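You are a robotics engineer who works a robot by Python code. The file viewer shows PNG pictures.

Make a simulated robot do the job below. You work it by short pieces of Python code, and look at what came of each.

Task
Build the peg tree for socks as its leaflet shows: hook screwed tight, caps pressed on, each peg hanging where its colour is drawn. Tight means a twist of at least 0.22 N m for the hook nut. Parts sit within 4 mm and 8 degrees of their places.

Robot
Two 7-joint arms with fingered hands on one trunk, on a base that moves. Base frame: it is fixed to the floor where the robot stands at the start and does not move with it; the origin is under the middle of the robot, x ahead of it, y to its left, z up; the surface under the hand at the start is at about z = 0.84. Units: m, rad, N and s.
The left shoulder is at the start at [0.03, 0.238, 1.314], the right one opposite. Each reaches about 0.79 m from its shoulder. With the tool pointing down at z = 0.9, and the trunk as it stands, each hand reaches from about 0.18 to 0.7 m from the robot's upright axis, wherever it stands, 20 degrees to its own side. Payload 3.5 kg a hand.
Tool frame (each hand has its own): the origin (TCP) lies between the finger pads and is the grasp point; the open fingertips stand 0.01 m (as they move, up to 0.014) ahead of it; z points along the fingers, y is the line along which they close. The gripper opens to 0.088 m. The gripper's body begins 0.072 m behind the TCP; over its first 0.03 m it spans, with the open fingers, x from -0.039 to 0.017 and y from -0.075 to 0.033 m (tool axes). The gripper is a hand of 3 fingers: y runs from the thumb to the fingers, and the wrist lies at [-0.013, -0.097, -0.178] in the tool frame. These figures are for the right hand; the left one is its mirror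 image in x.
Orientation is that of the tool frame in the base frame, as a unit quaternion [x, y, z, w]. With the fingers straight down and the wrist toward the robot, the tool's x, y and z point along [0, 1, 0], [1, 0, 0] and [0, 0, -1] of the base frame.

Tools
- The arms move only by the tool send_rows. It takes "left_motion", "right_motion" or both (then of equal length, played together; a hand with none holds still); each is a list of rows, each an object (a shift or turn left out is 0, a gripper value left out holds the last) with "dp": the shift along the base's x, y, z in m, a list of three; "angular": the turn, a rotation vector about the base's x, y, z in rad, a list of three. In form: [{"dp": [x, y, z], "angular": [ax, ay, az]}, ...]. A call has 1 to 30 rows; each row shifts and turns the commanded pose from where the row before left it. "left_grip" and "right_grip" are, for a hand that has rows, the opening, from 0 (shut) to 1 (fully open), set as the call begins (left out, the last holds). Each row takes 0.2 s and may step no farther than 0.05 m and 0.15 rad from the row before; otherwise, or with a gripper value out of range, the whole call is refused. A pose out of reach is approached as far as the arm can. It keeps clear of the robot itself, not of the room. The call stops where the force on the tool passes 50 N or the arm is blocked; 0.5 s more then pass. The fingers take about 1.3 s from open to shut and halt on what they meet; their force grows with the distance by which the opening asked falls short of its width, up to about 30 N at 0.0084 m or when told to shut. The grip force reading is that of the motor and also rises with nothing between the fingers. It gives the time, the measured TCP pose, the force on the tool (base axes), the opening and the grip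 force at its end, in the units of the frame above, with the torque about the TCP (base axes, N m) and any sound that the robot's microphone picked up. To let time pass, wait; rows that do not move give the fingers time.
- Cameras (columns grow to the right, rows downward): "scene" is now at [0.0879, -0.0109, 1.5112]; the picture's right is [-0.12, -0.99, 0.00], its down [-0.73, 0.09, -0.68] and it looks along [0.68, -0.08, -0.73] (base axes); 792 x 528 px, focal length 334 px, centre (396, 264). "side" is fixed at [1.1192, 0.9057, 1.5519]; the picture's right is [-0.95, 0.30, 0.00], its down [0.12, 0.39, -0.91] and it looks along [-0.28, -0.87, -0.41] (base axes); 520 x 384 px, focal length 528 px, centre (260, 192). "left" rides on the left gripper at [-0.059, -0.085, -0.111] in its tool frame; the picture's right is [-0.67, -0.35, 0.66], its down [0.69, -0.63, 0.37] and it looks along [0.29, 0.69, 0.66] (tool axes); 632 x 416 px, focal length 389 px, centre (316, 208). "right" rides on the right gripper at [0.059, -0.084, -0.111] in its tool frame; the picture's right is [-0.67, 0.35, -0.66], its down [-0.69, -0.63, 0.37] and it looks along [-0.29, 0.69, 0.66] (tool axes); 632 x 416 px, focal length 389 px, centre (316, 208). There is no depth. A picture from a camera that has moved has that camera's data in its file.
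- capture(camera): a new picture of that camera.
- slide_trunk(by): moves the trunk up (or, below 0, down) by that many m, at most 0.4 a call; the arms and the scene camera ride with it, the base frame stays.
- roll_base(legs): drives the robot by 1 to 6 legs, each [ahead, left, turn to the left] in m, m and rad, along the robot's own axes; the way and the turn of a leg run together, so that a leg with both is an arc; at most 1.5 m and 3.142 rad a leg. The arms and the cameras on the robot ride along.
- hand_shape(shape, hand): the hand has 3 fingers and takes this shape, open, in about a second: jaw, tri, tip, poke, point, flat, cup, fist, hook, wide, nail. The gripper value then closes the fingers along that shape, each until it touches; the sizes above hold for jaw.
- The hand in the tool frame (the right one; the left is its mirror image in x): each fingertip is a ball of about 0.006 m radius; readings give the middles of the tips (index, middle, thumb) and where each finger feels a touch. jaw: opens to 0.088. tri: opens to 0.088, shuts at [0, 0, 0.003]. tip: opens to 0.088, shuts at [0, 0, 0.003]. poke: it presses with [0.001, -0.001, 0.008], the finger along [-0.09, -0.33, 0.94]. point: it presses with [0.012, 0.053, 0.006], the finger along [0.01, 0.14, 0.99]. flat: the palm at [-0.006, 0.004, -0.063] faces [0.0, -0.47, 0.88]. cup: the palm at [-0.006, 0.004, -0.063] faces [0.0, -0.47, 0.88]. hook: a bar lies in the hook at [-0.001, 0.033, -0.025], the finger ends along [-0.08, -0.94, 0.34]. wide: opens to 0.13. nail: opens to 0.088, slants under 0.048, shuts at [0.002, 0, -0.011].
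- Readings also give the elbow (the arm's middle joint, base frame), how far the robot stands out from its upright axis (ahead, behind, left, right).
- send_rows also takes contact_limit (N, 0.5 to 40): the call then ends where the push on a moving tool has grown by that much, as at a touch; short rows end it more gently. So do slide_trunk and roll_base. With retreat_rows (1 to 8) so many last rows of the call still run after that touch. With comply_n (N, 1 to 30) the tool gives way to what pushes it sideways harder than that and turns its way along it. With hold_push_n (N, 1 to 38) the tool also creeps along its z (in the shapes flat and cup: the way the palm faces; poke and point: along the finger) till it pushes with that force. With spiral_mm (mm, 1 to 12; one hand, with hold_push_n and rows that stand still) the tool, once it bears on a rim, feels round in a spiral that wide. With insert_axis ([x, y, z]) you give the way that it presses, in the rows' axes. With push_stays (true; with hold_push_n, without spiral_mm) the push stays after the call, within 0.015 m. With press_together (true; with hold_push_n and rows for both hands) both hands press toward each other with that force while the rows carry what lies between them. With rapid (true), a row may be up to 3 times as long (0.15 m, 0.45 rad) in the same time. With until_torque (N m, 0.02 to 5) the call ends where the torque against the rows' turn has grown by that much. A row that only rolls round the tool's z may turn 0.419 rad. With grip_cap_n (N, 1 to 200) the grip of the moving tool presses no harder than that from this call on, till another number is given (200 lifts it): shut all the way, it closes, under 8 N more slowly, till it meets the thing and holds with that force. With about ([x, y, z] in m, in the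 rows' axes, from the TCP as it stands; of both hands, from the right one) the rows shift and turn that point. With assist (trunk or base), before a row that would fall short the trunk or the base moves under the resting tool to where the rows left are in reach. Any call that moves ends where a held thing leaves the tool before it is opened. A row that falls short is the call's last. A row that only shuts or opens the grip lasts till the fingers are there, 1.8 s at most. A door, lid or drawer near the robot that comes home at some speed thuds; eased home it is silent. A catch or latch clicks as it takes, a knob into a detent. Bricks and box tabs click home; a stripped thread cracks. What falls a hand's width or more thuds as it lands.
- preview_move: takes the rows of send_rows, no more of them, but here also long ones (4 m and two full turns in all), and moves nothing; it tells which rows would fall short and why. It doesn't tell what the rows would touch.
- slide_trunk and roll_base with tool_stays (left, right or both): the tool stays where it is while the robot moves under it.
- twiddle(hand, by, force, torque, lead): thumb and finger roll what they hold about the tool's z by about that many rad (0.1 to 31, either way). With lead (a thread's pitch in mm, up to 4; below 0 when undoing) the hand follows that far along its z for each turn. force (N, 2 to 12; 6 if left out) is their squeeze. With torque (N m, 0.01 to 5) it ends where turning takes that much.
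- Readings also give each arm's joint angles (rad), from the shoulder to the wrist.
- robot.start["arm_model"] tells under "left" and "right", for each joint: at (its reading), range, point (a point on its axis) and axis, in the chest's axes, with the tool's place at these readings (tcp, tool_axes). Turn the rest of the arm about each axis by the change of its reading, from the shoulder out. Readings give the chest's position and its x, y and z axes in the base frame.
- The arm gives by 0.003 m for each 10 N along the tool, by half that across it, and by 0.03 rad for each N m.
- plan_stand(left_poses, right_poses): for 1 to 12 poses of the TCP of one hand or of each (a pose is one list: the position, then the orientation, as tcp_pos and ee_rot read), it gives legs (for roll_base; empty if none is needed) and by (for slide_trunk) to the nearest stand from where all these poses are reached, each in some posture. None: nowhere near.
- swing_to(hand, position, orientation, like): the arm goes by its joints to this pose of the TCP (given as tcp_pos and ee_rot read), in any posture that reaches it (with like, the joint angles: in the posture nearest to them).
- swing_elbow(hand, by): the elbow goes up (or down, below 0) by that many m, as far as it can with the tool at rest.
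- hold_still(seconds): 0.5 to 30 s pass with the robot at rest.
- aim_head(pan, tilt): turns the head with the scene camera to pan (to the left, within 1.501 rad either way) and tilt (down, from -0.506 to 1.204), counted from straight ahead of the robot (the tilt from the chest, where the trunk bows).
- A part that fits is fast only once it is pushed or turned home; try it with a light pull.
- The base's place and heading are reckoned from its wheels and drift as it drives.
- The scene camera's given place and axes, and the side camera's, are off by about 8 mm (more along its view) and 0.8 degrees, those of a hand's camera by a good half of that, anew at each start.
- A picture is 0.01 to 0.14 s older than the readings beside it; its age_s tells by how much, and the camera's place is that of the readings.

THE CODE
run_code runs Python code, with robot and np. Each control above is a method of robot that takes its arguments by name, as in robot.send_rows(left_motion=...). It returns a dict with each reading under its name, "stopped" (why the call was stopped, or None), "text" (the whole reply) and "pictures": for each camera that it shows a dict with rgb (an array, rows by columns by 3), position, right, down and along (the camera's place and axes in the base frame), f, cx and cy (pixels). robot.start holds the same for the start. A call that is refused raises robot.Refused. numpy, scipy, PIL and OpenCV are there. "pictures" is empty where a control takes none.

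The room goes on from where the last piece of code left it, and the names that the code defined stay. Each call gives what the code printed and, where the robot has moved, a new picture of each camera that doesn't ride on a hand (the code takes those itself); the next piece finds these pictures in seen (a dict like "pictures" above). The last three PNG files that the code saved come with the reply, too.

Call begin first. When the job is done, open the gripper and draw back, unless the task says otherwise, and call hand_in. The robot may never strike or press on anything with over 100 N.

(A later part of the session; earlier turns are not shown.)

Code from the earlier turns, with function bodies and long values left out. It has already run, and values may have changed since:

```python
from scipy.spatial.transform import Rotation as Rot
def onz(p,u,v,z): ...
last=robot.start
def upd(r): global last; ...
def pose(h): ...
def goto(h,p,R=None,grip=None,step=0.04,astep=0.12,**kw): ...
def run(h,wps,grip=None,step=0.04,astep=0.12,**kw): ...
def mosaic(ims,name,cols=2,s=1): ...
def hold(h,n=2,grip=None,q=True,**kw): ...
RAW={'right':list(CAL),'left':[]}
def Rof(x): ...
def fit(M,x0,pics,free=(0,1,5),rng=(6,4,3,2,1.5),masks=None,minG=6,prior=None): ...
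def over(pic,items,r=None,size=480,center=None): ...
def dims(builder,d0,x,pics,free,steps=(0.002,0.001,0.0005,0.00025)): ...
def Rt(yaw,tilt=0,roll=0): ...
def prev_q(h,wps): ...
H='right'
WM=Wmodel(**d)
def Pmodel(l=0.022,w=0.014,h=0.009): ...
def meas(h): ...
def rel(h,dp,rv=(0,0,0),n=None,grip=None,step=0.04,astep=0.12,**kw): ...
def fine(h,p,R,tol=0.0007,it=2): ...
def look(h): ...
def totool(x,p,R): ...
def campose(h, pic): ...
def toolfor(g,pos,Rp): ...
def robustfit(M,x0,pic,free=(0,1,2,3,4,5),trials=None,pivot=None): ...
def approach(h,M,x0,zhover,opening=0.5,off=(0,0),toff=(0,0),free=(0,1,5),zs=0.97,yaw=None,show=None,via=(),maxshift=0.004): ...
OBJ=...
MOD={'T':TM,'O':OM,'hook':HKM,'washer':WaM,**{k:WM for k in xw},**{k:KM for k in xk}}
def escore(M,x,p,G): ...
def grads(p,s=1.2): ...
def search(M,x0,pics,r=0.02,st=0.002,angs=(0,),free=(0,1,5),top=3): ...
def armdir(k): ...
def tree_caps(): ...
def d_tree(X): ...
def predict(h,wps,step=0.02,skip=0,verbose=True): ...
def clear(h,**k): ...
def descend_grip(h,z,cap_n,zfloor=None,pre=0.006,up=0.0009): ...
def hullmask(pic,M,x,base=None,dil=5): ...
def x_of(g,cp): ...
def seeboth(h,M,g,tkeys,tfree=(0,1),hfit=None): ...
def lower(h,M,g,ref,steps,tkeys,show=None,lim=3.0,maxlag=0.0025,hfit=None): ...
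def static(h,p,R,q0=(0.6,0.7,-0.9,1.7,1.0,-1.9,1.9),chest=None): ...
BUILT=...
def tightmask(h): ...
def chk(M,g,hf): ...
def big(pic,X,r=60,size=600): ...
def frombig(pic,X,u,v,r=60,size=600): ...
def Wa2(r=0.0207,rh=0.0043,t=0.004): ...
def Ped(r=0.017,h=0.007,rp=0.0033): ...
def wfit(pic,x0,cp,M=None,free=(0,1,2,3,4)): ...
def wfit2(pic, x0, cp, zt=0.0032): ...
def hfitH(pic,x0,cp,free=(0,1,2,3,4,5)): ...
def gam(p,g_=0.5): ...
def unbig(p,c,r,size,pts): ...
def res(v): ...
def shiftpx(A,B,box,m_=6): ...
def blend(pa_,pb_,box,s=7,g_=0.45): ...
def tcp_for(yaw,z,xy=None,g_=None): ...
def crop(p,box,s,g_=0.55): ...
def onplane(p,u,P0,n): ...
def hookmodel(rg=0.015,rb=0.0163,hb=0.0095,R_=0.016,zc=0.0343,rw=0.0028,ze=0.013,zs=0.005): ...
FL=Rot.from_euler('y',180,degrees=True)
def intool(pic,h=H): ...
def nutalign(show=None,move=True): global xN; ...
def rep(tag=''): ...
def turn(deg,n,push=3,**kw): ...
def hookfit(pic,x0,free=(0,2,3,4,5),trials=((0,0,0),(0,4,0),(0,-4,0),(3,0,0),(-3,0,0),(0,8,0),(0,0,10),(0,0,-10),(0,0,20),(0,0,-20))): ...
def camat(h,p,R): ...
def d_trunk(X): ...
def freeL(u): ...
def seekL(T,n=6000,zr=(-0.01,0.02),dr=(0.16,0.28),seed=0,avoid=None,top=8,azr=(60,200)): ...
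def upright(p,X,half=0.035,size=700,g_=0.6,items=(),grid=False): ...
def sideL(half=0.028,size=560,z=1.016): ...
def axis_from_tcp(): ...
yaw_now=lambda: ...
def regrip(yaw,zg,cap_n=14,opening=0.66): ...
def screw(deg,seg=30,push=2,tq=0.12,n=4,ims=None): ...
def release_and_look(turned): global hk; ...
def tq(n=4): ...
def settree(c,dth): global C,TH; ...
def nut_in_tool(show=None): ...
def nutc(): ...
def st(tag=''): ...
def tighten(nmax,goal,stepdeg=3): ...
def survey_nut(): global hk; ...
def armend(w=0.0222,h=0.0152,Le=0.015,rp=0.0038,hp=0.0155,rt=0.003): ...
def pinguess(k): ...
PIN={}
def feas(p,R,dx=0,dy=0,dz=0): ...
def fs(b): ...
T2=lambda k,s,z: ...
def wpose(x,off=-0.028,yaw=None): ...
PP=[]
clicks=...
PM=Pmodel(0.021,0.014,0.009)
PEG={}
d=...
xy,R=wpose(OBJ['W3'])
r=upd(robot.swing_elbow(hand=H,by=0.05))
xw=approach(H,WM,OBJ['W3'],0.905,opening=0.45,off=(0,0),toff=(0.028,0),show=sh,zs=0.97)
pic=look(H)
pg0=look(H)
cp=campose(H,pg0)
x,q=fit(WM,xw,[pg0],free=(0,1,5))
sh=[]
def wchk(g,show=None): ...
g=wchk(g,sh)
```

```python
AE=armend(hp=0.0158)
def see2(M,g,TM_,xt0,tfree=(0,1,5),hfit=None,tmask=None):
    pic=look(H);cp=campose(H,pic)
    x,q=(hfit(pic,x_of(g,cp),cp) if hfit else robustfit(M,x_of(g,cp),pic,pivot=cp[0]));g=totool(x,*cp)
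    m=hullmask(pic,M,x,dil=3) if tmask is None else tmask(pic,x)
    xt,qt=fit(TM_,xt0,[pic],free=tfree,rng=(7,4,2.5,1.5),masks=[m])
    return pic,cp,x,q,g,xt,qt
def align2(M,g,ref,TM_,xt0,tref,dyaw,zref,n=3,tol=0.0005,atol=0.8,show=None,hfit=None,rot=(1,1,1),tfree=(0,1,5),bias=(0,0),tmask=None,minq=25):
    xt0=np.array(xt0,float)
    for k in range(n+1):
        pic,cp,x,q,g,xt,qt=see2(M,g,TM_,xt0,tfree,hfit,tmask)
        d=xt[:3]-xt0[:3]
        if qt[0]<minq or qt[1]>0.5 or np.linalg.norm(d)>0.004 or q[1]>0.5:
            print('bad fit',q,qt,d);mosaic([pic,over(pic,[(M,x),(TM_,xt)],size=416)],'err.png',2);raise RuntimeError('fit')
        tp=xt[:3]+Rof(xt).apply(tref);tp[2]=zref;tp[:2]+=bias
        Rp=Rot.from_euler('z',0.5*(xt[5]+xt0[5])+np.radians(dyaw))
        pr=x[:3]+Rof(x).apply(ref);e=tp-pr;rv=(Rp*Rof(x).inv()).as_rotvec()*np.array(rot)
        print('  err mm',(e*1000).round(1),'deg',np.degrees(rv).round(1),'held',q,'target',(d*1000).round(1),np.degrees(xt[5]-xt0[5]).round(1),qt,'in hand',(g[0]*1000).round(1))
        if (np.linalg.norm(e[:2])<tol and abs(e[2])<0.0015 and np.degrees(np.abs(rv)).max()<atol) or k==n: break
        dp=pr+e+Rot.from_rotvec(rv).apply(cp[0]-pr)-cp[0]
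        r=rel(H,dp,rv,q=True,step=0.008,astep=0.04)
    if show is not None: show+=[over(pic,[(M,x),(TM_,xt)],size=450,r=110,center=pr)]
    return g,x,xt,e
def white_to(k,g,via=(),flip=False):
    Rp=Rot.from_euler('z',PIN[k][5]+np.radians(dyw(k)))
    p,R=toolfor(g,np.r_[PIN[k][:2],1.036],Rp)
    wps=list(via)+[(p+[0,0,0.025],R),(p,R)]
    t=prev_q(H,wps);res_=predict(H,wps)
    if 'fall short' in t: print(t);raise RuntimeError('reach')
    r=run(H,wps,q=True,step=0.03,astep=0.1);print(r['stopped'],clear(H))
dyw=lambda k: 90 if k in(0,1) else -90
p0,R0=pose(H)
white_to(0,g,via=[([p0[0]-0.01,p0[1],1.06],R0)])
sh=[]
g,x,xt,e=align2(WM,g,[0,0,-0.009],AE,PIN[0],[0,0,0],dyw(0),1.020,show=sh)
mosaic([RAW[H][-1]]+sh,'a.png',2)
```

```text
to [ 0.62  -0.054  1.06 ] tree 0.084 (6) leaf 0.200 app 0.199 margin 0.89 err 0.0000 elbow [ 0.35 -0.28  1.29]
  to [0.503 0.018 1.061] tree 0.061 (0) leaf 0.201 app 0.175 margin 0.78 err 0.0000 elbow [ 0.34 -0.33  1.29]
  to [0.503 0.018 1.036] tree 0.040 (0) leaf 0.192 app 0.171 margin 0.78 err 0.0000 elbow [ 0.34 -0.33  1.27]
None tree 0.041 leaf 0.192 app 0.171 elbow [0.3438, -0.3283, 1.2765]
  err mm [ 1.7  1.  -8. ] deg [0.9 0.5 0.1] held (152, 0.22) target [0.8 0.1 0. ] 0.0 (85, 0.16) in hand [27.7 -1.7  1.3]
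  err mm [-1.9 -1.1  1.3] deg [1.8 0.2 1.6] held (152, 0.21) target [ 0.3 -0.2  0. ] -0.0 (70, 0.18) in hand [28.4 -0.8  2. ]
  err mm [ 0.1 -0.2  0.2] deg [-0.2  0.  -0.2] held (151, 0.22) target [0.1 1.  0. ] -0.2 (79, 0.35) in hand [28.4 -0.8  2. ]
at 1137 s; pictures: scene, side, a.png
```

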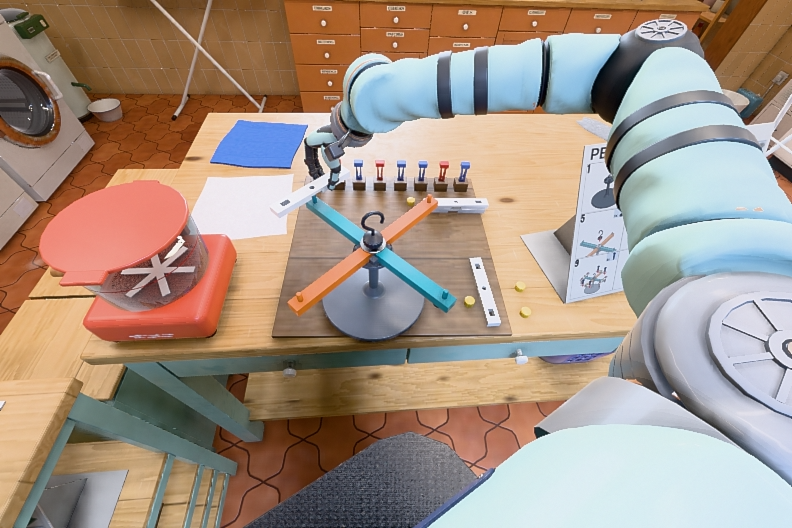

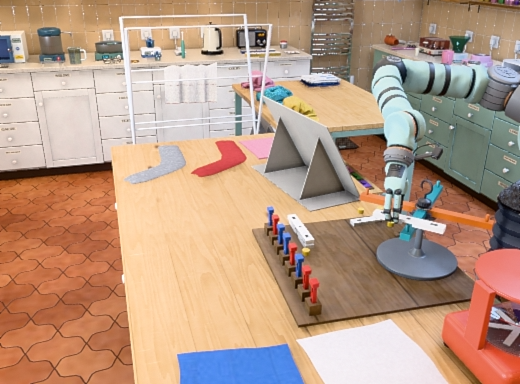

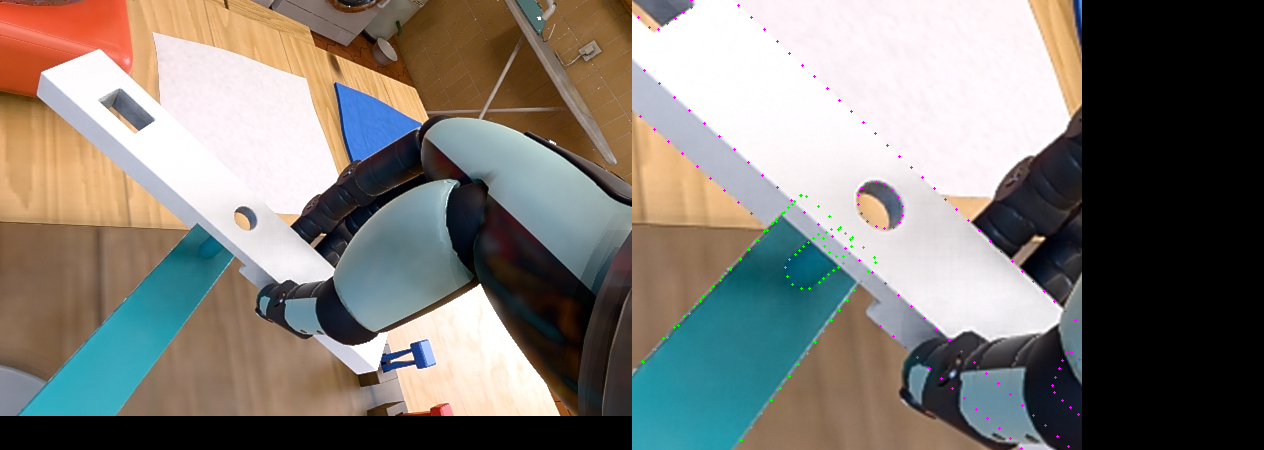

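```python
sh=[]
g,x,r=lower(H,WM,g,[0,0,0],[0.007,0.002,0.002,0.002,0.003],None,show=sh,lim=2.0,maxlag=0.0012)
mosaic(sh,'a.png',2)
```

```text
ref [0.4833 0.0387 1.0219] deg [  0.4  -1.8 132.8] lag mm 0.7 (144, 0.24) F [0.0, 0.2, 0.1]  
  ref [0.4824 0.0376 1.0203] deg [  0.1  -1.7 132.9] lag mm 0.0 (142, 0.23) F [-0.8, 0.2, -0.1]  
  ref [0.4825 0.0369 1.0172] deg [  0.3  -1.7 134.6] lag mm 0.0 (149, 0.21) F [0.0, -1.4, -0.4]  
  ref [0.4822 0.037  1.0176] deg [  0.3  -1.4 134.5] lag mm -0.2 (152, 0.23) F [0.1, 0.1, -0.7]  
  ref [0.4823 0.0374 1.0124] deg [ -0.   -0.1 134.2] lag mm -0.6 (152, 0.23) F [0.8, 0.4, 0.0]
at 1142 s; pictures: scene, side, a.png
```

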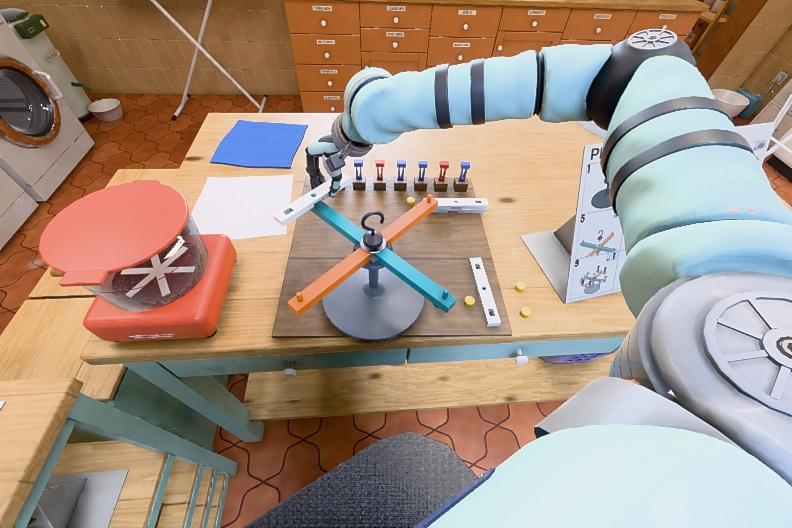

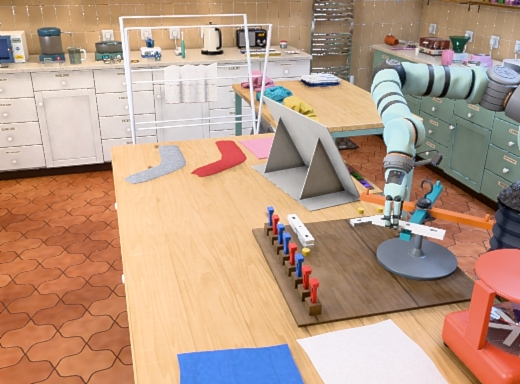

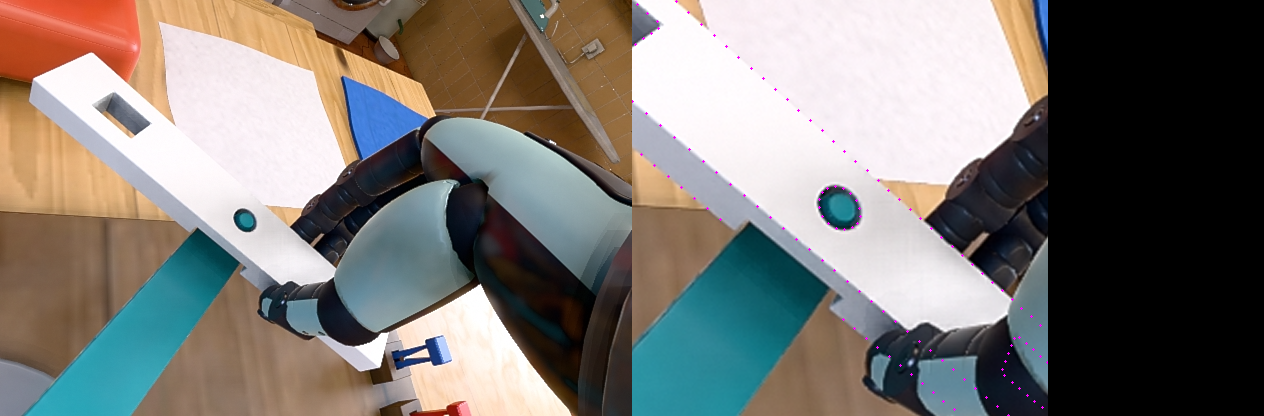

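```python
def square(k,g,n=2,atol=0.6):
    for i in range(n+1):
        pic,cp,x,q,g,xt,qt=see2(WM,g,AE,PIN[k],tfree=(0,1,5))
        Rp=Rot.from_euler('z',0.5*(xt[5]+PIN[k][5])+np.radians(dyw(k)));rv=(Rp*Rof(x).inv()).as_rotvec()
        print('  bar',x[:3],'deg',np.degrees(rv).round(1),q,'arm',((xt-PIN[k])[:2]*1000).round(1),np.degrees(xt[5]-PIN[k][5]).round(1),qt,last['right_mean force'])
        if np.degrees(np.abs(rv)).max()<atol or i==n: break
        pr=x[:3];rel(H,pr+Rot.from_rotvec(rv).apply(cp[0]-pr)-cp[0],rv,q=True,astep=0.02)
    return g,x
g,x=square(0,g)
sh=[]
g,x,r=lower(H,WM,g,[0,0,0],[0.003,0.002,0.002,0.002,0.002,0.002],None,show=sh,lim=2.0,maxlag=0.0012)
mosaic(sh,'a.png',2)
```

```text
bar [0.4823 0.0374 1.0123] deg [-0.1  0.  -2.2] (150, 0.22) arm [-0.2 -0.2] -0.1 (60, 0.39) [-0.06, 0.26, -0.34]
  bar [0.4829 0.0385 1.0128] deg [0.2 0.3 1.7] (142, 0.22) arm [-0.4  0.4] 0.1 (61, 0.29) [0.03, 0.4, -0.71]
  bar [0.4822 0.0384 1.0109] deg [ 0.1  0.2 -0.4] (147, 0.23) arm [-0.2  0.8] -0.7 (55, 0.46) [0.38, 0.09, -0.67]
  ref [0.4823 0.0381 1.0095] deg [  0.4  -1.5 132.9] lag mm 0.7 (153, 0.24) F [0.1, 0.6, -0.7]  
  ref [0.4824 0.0372 1.0089] deg [  0.2  -1.5 132.9] lag mm 0.0 (142, 0.22) F [-0.4, 0.1, -0.4]  
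  ref [0.4841 0.0373 1.0055] deg [  0.4  -1.5 132.9] lag mm -0.1 (151, 0.23) F [0.1, -0.1, 0.0]  
  ref [0.4845 0.0384 1.0031] deg [  0.6  -1.4 133. ] lag mm 0.0 (151, 0.22) F [-0.7, 1.1, 0.7]  
  ref [0.4832 0.0378 1.0037] deg [  0.6  -3.2 133. ] lag mm 1.0 (141, 0.24) F [-0.1, -0.2, 0.3]  
  ref [0.4829 0.0374 1.0037] deg [  1.   -3.7 132.7] lag mm 0.4 (152, 0.2) F [0.2, -0.1, 0.5] STOP
at 1151 s; pictures: scene, side, a.png
```

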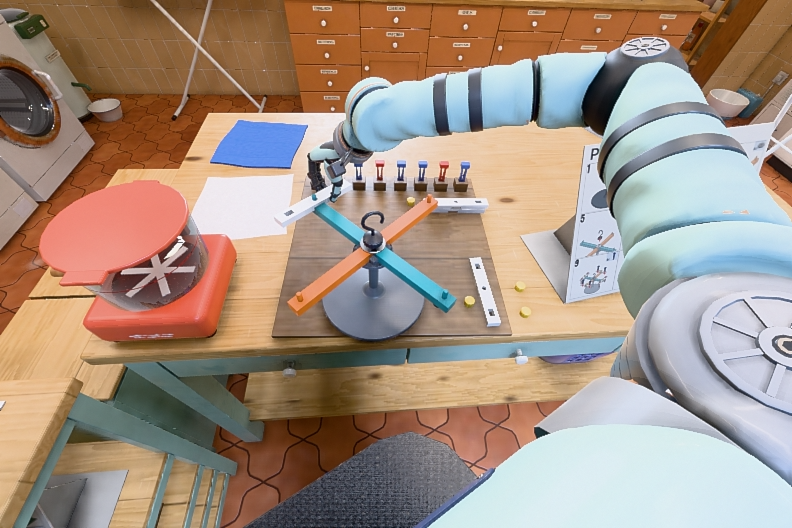

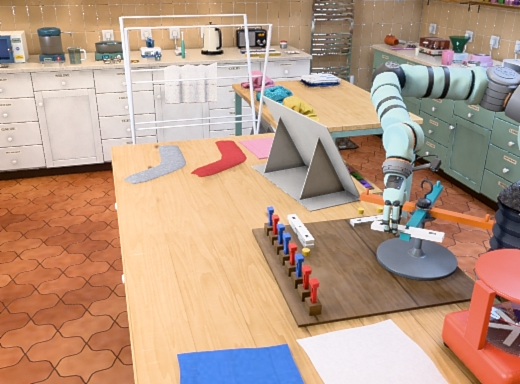

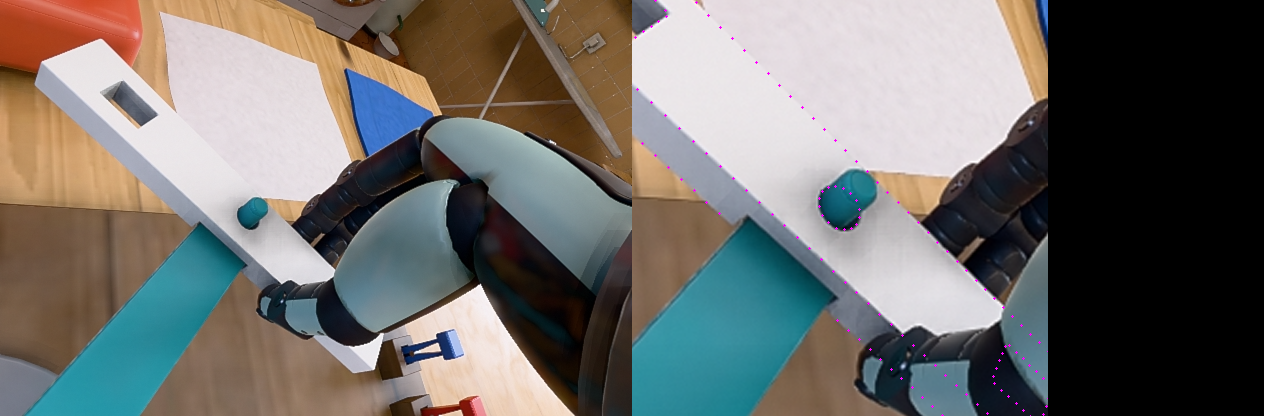

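```python
def letgo_check(k,up=0.0015):
    rel(H,[0,0,up],q=True);r=hold(H,4,0.5);print(r.get('sound'))
    rel(H,[0,0,0.03],step=0.008,q=True);ps=[look(H)]
    p0,R0=pose(H);y=yaw_now()
    tgt=np.r_[PIN[k][:2],1.05];y2=y+50 if y<90 else y-50
    goto(H,tgt,Rt(y2),q=True);ps.append(look(H))
    x0=np.r_[PIN[k][:2],1.0032,0,0,PIN[k][5]+np.radians(dyw(k))]
    x,q=fit(WM,x0,ps,free=(0,1,2,3,4,5),rng=(8,5,3,1.5));print('white',k,x[:3],'rel mm',((x-x0)[:3]*1000).round(1),'deg',np.degrees((x-x0)[3:]).round(1),q)
    OBJ['B%d'%k]=x;MOD['B%d'%k]=WM;BUILT.add('white%d'%k)
    mosaic([gam(p,0.9) for p in ps]+[over(p,[(WM,x)],size=416,r=70,center=x[:3]) for p in ps],'a.png',2)
    return x
x=letgo_check(0)
```

```text
None
white 0 [0.4828 0.0363 1.0033] rel mm [-0.4 -1.3  0.1] deg [ 0.9 -0.3  1.4] (331, 0.52)
at 1157 s; pictures: scene, side, a.png
```

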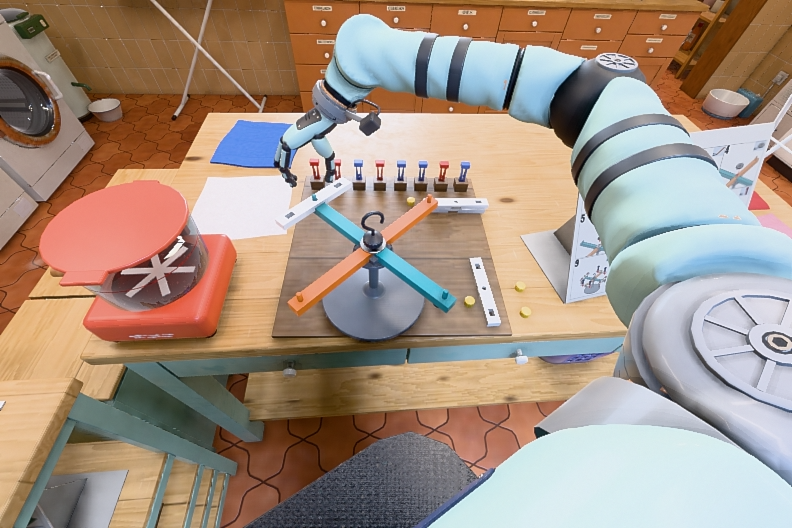

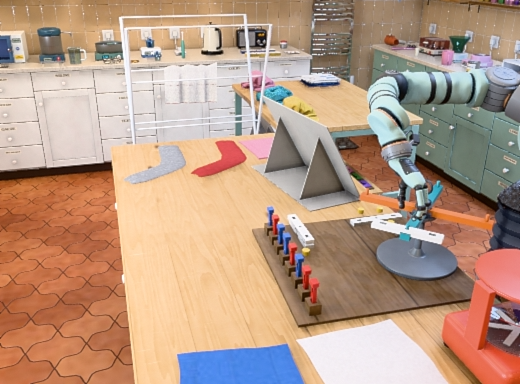

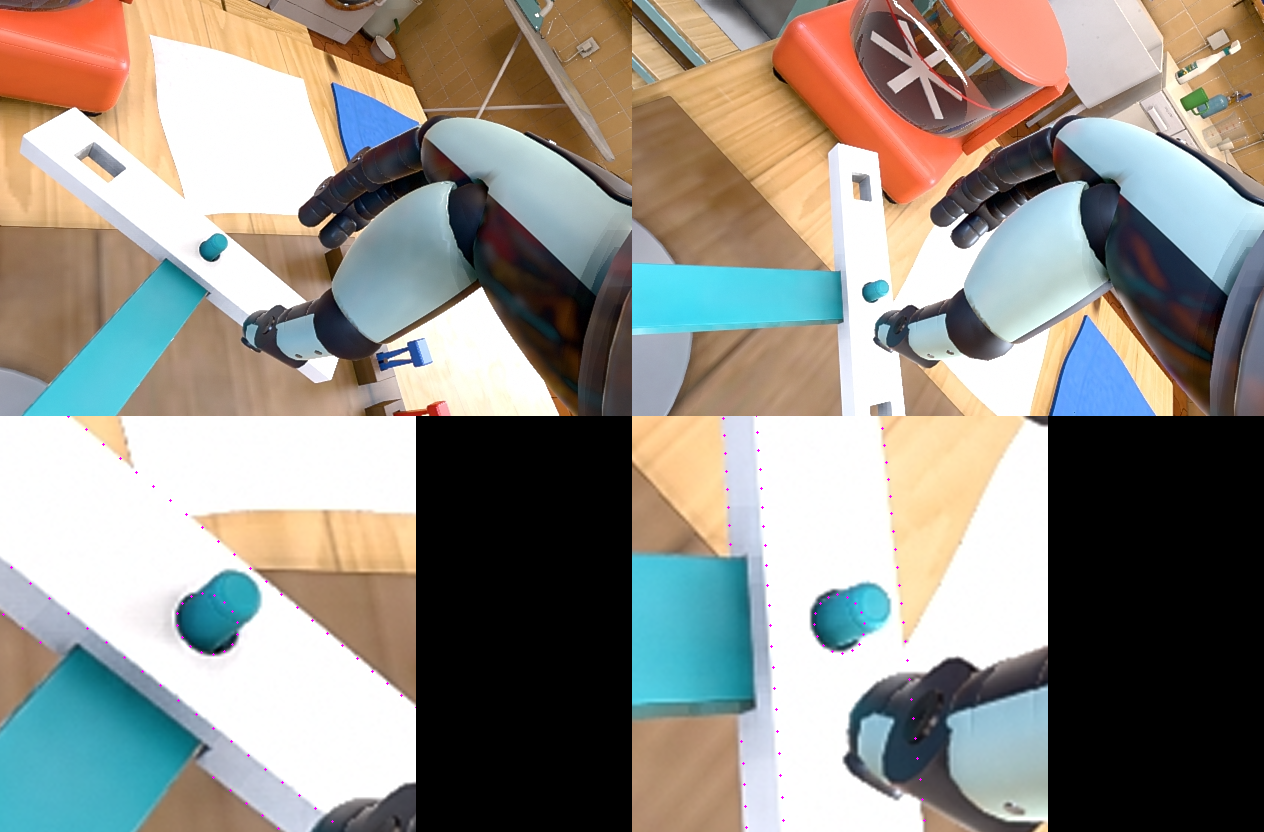

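```python
xy,R=wpose(OBJ['W2'])
via=[([0.49,0.02,1.09],Rt(70)),([0.58,-0.15,1.09],Rt(10))]
wps=via+[([*xy,1.02],R),([*xy,0.915],R),([*xy,0.86],R)]
print(prev_q(H,wps).split('\n')[0]);res_=predict(H,wps)
sh=[]
if res_[:,:3].min()>0.012:
    xw=approach(H,WM,OBJ['W2'],0.915,opening=0.45,toff=(0.028,0),show=sh,via=via,zs=1.02)
    print(pose(H)[0],clear(H));pic=look(H)
    mosaic([pic]+sh,'a.png',2)
```

```text
every row is in reach
  to [0.49 0.02 1.09] tree 0.059 (0) leaf 0.180 app 0.144 margin 0.71 err 0.0000 elbow [ 0.34 -0.34  1.28]
  to [ 0.58 -0.15  1.09] tree 0.078 (0) leaf 0.195 app 0.187 margin 0.79 err 0.0000 elbow [ 0.3 -0.4  1.3]
  to [ 0.609 -0.294  1.02 ] tree 0.099 (2) leaf 0.110 app 0.342 margin 0.84 err 0.0000 elbow [ 0.27 -0.44  1.28]
  to [ 0.609 -0.294  0.915] tree 0.041 (6) leaf 0.061 app 0.419 margin 0.95 err 0.0000 elbow [ 0.29 -0.43  1.24]
  to [ 0.609 -0.294  0.86 ] tree 0.027 (6) leaf 0.052 app 0.419 margin 0.95 err 0.0000 elbow [ 0.3  -0.41  1.21]
seen [ 0.6103 -0.2674  0.8707] 87.6 (147, 0.23) shift mm [-0.4 -1.5] tree 0.042 leaf 0.060 app 0.420 elbow [0.2969, -0.4271, 1.2423]
[ 0.609  -0.2957  0.9158] tree 0.043 leaf 0.058 app 0.422 elbow [0.2947, -0.4283, 1.2446]
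at 1165 s; pictures: scene, side, a.png
```

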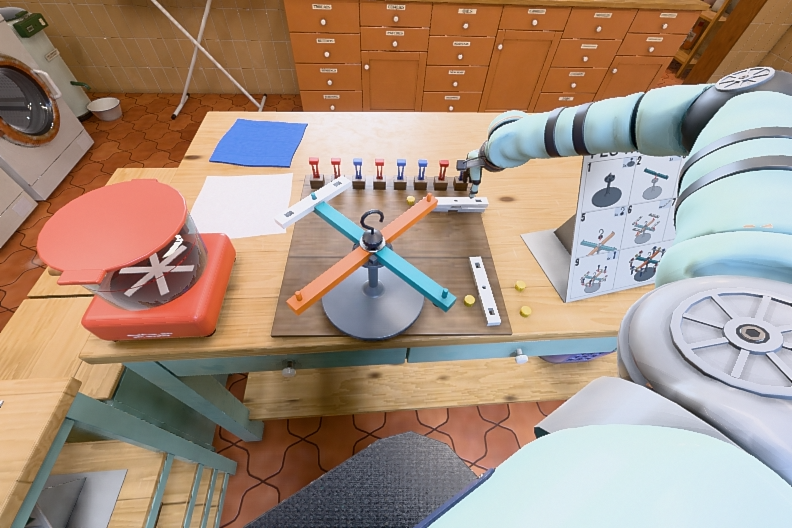

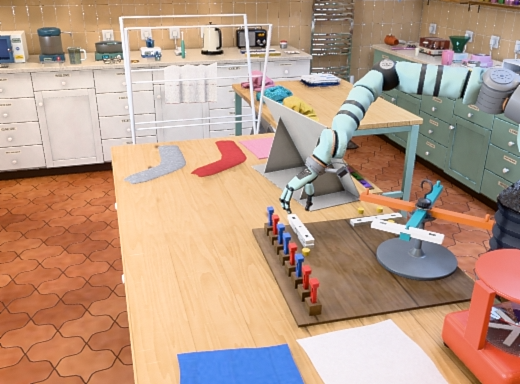

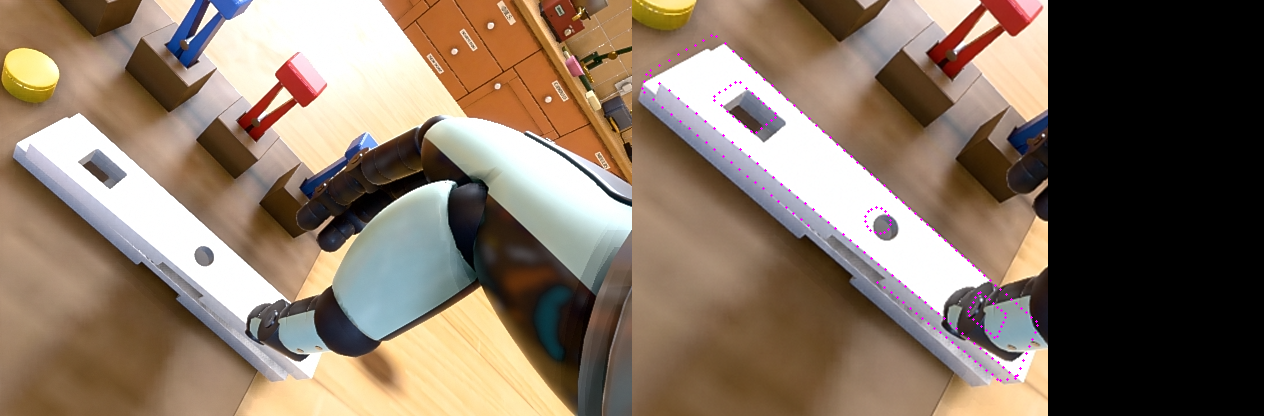

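```python
x,q=search(WM,xw,[pic],r=0.008,st=0.002,angs=(-1,0,1));print(x,q);xw=x
xy,R=wpose(xw);fine(H,[*xy,0.915],R)
pic=look(H);x,q=fit(WM,xw,[pic],free=(0,1,5));print(x,q);sh=[over(pic,[(WM,x)],size=416)]
assert np.linalg.norm((x-xw)[:2])<0.002
descend_grip(H,0.8703,12);print(clear(H))
cp=meas(H);g=totool(xw,*cp)
rel(H,[0,0,0.03],step=0.008,q=True)
g=wchk(g,sh)
mosaic(sh+[RAW[H][-1]],'a.png',3)
```

```text
[ 0.6101 -0.2711  0.8707  0.      0.      1.5275] (179, 0.23)
[ 0.6102 -0.2717  0.8707  0.      0.      1.5277] (179, 0.18)
down at 0.8712 free
right pos [ 0.6082 -0.299   0.871 ] rpy [-0.1  0.1 -2.4] F [-0.3, -0.3, -0.5] T [0.0, -0.01, -0.03] w 0.0192 gf 12.5 stop None
[[0.0049, 0.0098, 0.0041], [-0.0102, 0.0102, 0.0038], [0.0006, -0.0144, 0.0033]]
tree 0.031 leaf 0.051 app 0.424 elbow [0.3073, -0.4161, 1.221]
bar [ 0.6087 -0.27    0.9003] [ 1.1  1.4 88.3] (156, 0.23) in hand [27.  -1.7 -0.2] w 0.0191 11.9
at 1172 s; pictures: scene, side, a.png
```

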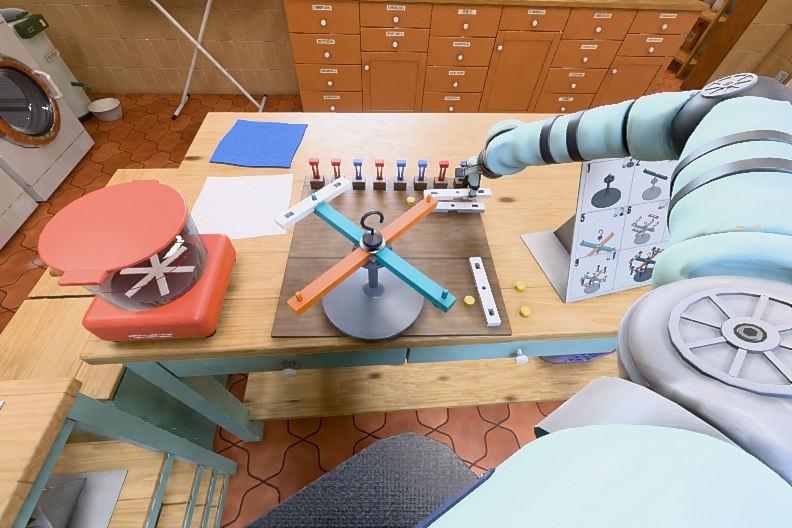

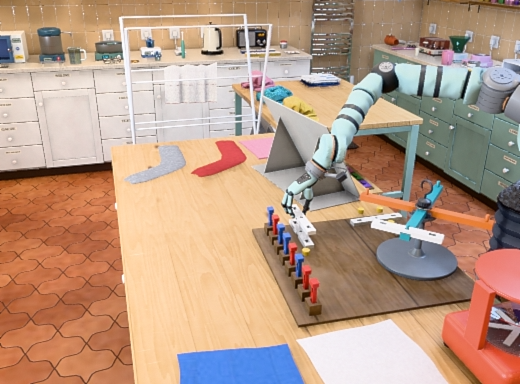

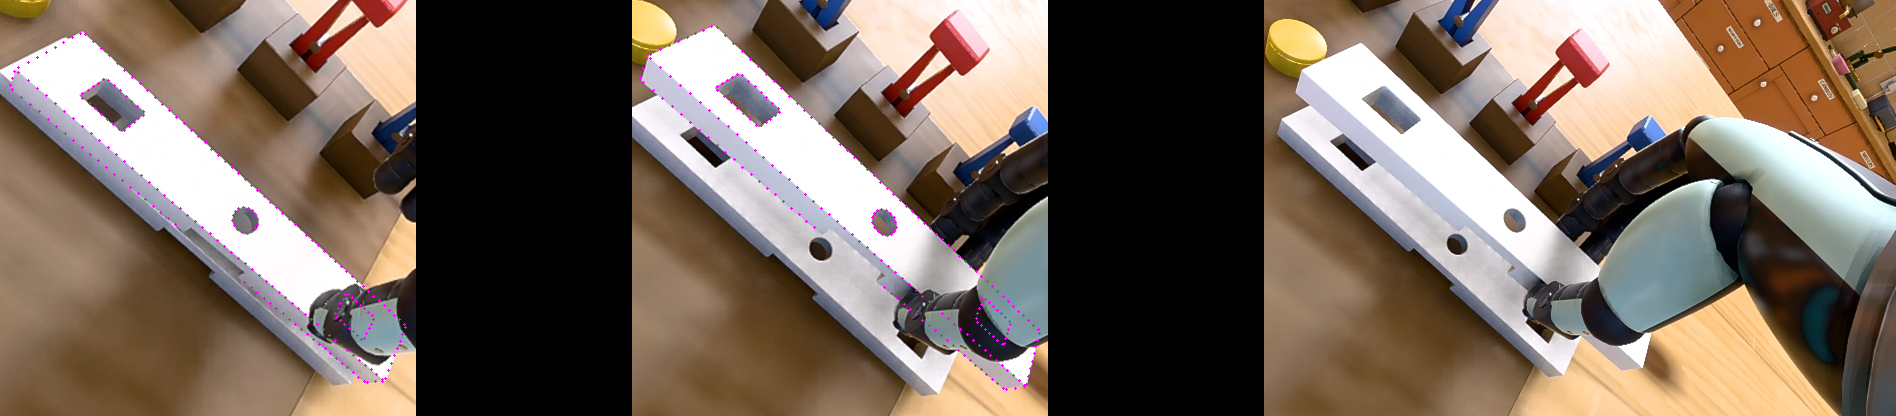

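```python
p0,R0=pose(H)
white_to(1,g,via=[([p0[0],p0[1],1.03],R0),([0.57,-0.2,1.115],Rt(10)),([0.50,0.0,1.115],Rt(60)),([0.38,0.07,1.11],Rt(110))])
sh=[]
g,x,xt,e=align2(WM,g,[0,0,-0.009],AE,PIN[1],[0,0,0],dyw(1),1.020,show=sh)
mosaic([RAW[H][-1]]+sh,'a.png',2)
```

```text
to [ 0.61  -0.297  1.03 ] tree 0.046 (6) leaf 0.061 app 0.422 margin 0.86 err 0.0000 elbow [ 0.27 -0.44  1.29]
  to [ 0.57  -0.2    1.115] tree 0.122 (2) leaf 0.130 app 0.386 margin 0.77 err 0.0000 elbow [ 0.27 -0.43  1.32]
  to [0.5   0.    1.115] tree 0.102 (0) leaf 0.211 app 0.199 margin 0.73 err 0.0000 elbow [ 0.33 -0.35  1.3 ]
  to [0.38 0.07 1.11] tree 0.089 (2) leaf 0.196 app 0.124 margin 0.47 err 0.0000 elbow [ 0.35 -0.29  1.27]
  to [0.297 0.067 1.06 ] tree 0.060 (0) leaf 0.179 app 0.123 margin 0.44 err 0.0000 elbow [ 0.36 -0.28  1.24]
  to [0.297 0.067 1.035] tree 0.040 (0) leaf 0.170 app 0.135 margin 0.49 err 0.0000 elbow [ 0.36 -0.28  1.22]
None tree 0.037 leaf 0.171 app 0.136 elbow [0.354, -0.287, 1.2234]
  err mm [-0.7  2.1 -7.7] deg [-25.7 -19.4   0.8] held (119, 0.17) target [-0.   0.5  0. ] 0.0 (83, 0.31) in hand [26.1 -7.3 -0.9]
  err mm [ 0.9 -1.8 -1.6] deg [-0.9  2.3  0. ] held (83, 0.03) target [0.2 0.1 0. ] 0.1 (65, 0.23) in hand [25.9 -7.8 -2. ]
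  err mm [-1.8  2.  -3.3] deg [ 2.9  0.2 -4.4] held (82, 0.06) target [-1.1 -1.   0. ] 0.1 (61, 0.37) in hand [ 25.9 -10.   -1.8]
  err mm [1.1 0.3 1.4] deg [-2.3 -0.9  1.3] held (115, 0.03) target [-1.  -1.1  0. ] -0.0 (66, 0.19) in hand [26.1 -9.5 -2. ]
at 1187 s; pictures: scene, side, a.png
```

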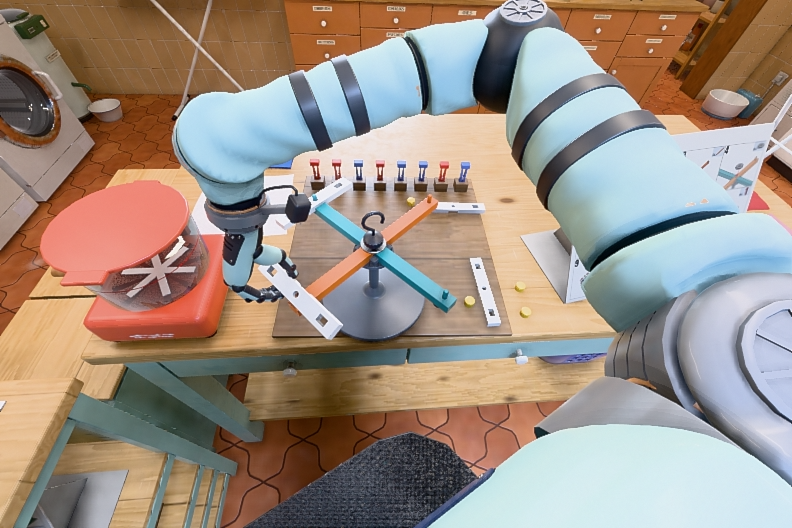

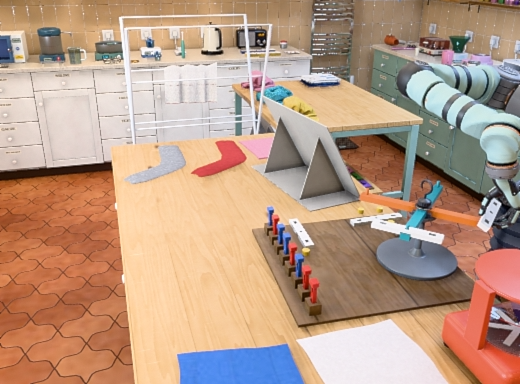

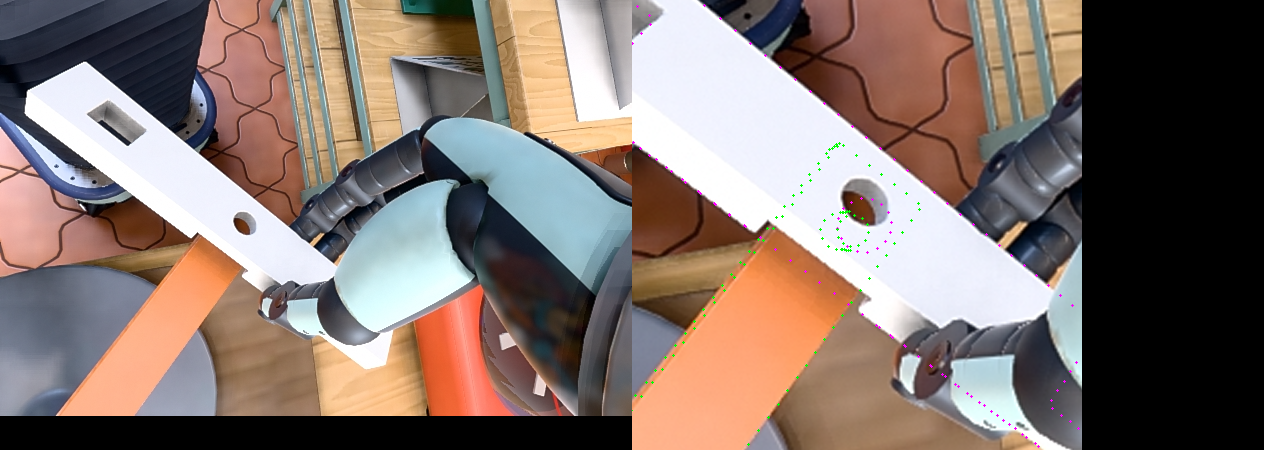

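```python
rep();print(clear(H),last['right_touch'],last['right_grip_width'])
r=rel(H,[0,0,0.03],step=0.006,q=True,contact_limit=3);rep()
g=(np.array([0.027,-0.0017,0.0]),(Rt(0).inv()*Rot.from_euler('z',90,degrees=True)))
p,R=toolfor(g,np.r_[PIN[1][:2],1.05],Rot.from_euler('z',PIN[1][5]+np.pi/2))
goto(H,p,R,q=True,astep=0.06,step=0.01);rep()
def wfit(pic,x0,cp):
    # fit in the upright tool frame; roll is held near zero
    q=intool(pic);Ri=(cp[1]*FL).inv()
    xt0=np.r_[Ri.apply(x0[:3]-cp[0]),(Ri*Rof(x0)).as_euler('xyz')];xt0[3]=0;best=None;G=grads(q,0.7)
    for dy,dp_ in((0,0),(3,0),(-3,0),(0,3),(0,-3)):
        x=xt0.copy();R0=Rof(x);x[5]+=np.radians(dy);x[4]+=np.radians(dp_);x[:3]=(Rof(x)*R0.inv()).apply(x[:3])
        x,s=fit(WM,x,[q],free=(0,1,2,4,5),rng=(8,5,3,1.5));x,s=fit(WM,x,[q],free=(0,1,2,3,4,5),rng=(2,1.5),prior=np.array([1,1,1,10,1,1]));sc=escore(WM,x,q,G)
        if best is None or sc>best[0]: best=(sc,x,s)
    _,x,s=best
    return np.r_[cp[0]+Ri.inv().apply(x[:3]),(Ri.inv()*Rof(x)).as_euler('xyz')],s
pic=look(H);cp=campose(H,pic);x,q=wfit(pic,x_of(g,cp),cp);g=totool(x,*cp);print(x[:3],np.degrees(x[3:]),q,g[0])
mosaic([pic,over(pic,[(WM,x)],size=600)],'a.png',2)
```

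```text
[0.2925 0.0679 1.0193] F [-0.17, 0.59, 0.16] T [0.02, -0.03, 0.0] w 0.0182  
tree 0.028 leaf 0.267 app 0.113 elbow [0.3517, -0.1962, 1.2827] [[0.0059, 0.0102, 0.0043], [-0.0091, 0.0107, 0.0024], [-0.0004, -0.013, 0.0022]] 0.0182
 [0.2931 0.0696 1.0498] F None T [0.0, 0.0, 0.0] w 0.0178  
 [0.2979 0.066  1.0477] F None T [0.0, 0.02, -0.02] w 0.0174  
[0.2799 0.0466 1.0461] [   1.3602    5.7926 -136.1452] (124, 0.24) [ 0.0273 -0.0025  0.0022]
at 1192 s; pictures: scene, side, a.png
```

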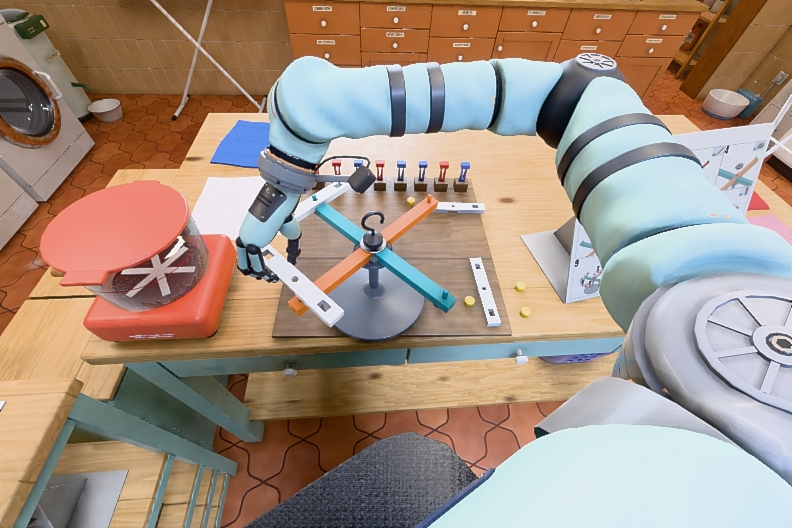

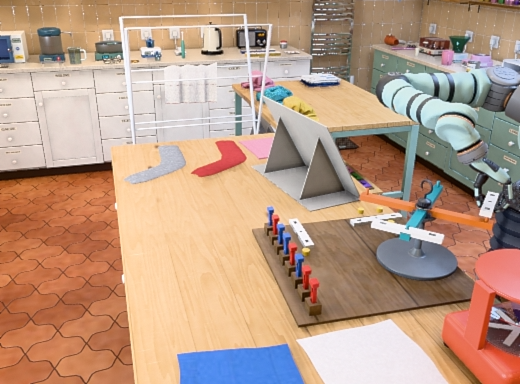

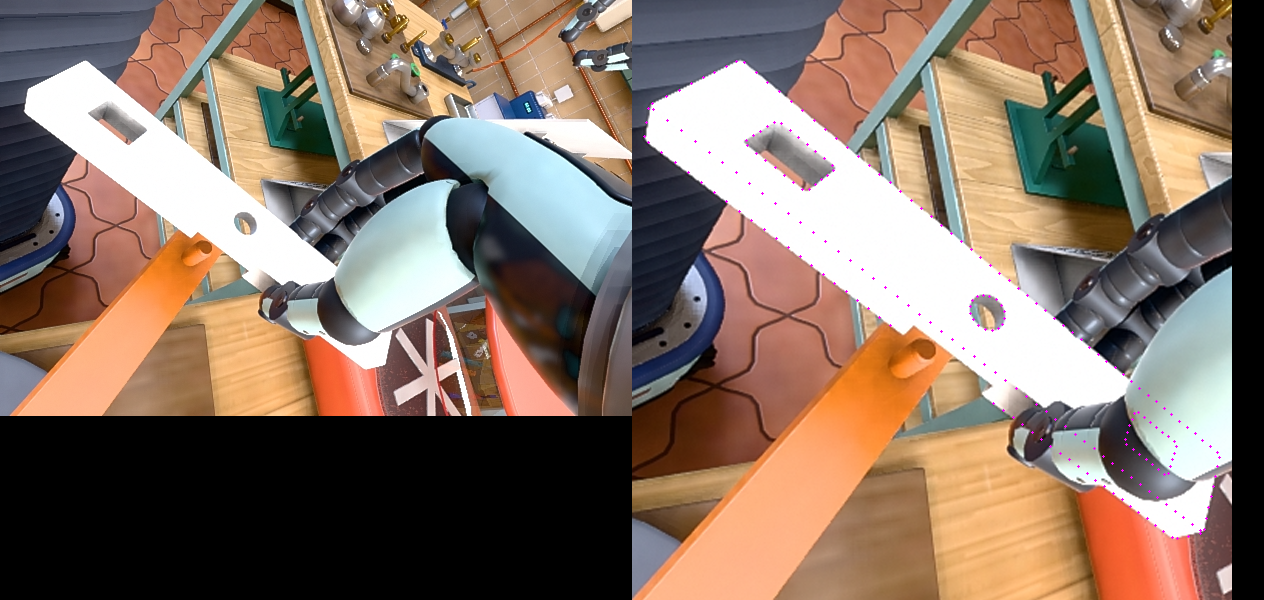

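```python
def align2(M,g,ref,TM_,xt0,tref,dyaw,zref,n=3,tol=0.0005,atol=1.2,show=None,hfit=None,rot=(1,1,1),tfree=(0,1,5),bias=(0,0),tmask=None,minq=25,maxrot=9,gain=0.85):
    xt0=np.array(xt0,float)
    for k in range(n+1):
        pic,cp,x,q,g,xt,qt=see2(M,g,TM_,xt0,tfree,hfit,tmask)
        d=xt[:3]-xt0[:3]
        tp=xt[:3]+Rof(xt).apply(tref);tp[2]=zref;tp[:2]+=bias
        Rp=Rot.from_euler('z',0.5*(xt[5]+xt0[5])+np.radians(dyaw))
        pr=x[:3]+Rof(x).apply(ref);e=tp-pr;rv=(Rp*Rof(x).inv()).as_rotvec()*np.array(rot)
        print('  err mm',(e*1000).round(1),'deg',np.degrees(rv).round(1),'held',q,'target',(d*1000).round(1),np.degrees(xt[5]-xt0[5]).round(1),qt,'in hand',(g[0]*1000).round(1))
        if qt[0]<minq or qt[1]>0.55 or np.linalg.norm(d)>0.004 or q[1]>0.5 or np.degrees(np.linalg.norm(rv))>maxrot or np.linalg.norm(e[:2])>0.012:
            mosaic([pic,over(pic,[(M,x),(TM_,xt)],size=416)],'err.png',2);raise RuntimeError('fit')
        if (np.linalg.norm(e[:2])<tol and abs(e[2])<0.0018 and np.degrees(np.abs(rv)).max()<atol) or k==n: break
        if np.degrees(np.abs(rv)).max()<atol: rv=rv*0
        rv=rv*gain
        dp=pr+e*[gain,gain,1]+Rot.from_rotvec(rv).apply(cp[0]-pr)-cp[0]
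        r=rel(H,dp,rv,q=True,step=0.008,astep=0.04)
    if show is not None: show+=[over(pic,[(M,x),(TM_,xt)],size=450,r=110,center=pr)]
    return g,x,xt,e
def square(k,g,n=2,atol=1.0):
    for i in range(n+1):
        pic,cp,x,q,g,xt,qt=see2(WM,g,AE,PIN[k],tfree=(0,1,5),hfit=wfit)
        Rp=Rot.from_euler('z',0.5*(xt[5]+PIN[k][5])+np.radians(dyw(k)));rv=(Rp*Rof(x).inv()).as_rotvec()
        print('  bar',x[:3],'deg',np.degrees(rv).round(1),q,'arm',((xt-PIN[k])[:2]*1000).round(1),np.degrees(xt[5]-PIN[k][5]).round(1),qt,last['right_mean force'])
        if np.degrees(np.abs(rv)).max()>6: raise RuntimeError('fit')
        if np.degrees(np.abs(rv)).max()<atol or i==n: break
        rv*=0.7;pr=x[:3];rel(H,pr+Rot.from_rotvec(rv).apply(cp[0]-pr)-cp[0],rv,q=True,astep=0.02)
    return g,x
sh=[]
g,x,xt,e=align2(WM,g,[0,0,-0.009],AE,PIN[1],[0,0,0],dyw(1),1.020,show=sh,hfit=wfit,n=4)
mosaic([RAW[H][-1]]+sh,'a.png',2)
```

```text
err mm [ -1.7   1.3 -17.2] deg [-2.9  5.2 -1.6] held (124, 0.22) target [0.6 0.7 0. ] -0.0 (98, 0.27) in hand [27.3 -2.5  2.2]
  err mm [0.8 0.  1.5] deg [-1.   1.2  1.5] held (124, 0.26) target [ 0.8 -0.1  0. ] -0.0 (75, 0.33) in hand [27.7 -1.8  2.6]
  err mm [-0.5  0.5 -1.9] deg [-0.3  0.1 -0. ] held (127, 0.24) target [-0.4  0.6  0. ] -0.2 (80, 0.25) in hand [27.7 -1.8  2.6]
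  err mm [-1.5  0.6 -0.5] deg [-0.3  0.1 -0.6] held (127, 0.21) target [-0.2 -0.2  0. ] -0.1 (77, 0.26) in hand [27.5 -2.1  2.6]
  err mm [-0.  -0.   0.7] deg [-0.2  0.1 -0.6] held (130, 0.2) target [-0.3  0.4  0. ] -0.2 (76, 0.4) in hand [27.5 -2.1  2.6]
at 1196 s; pictures: scene, side, a.png
```

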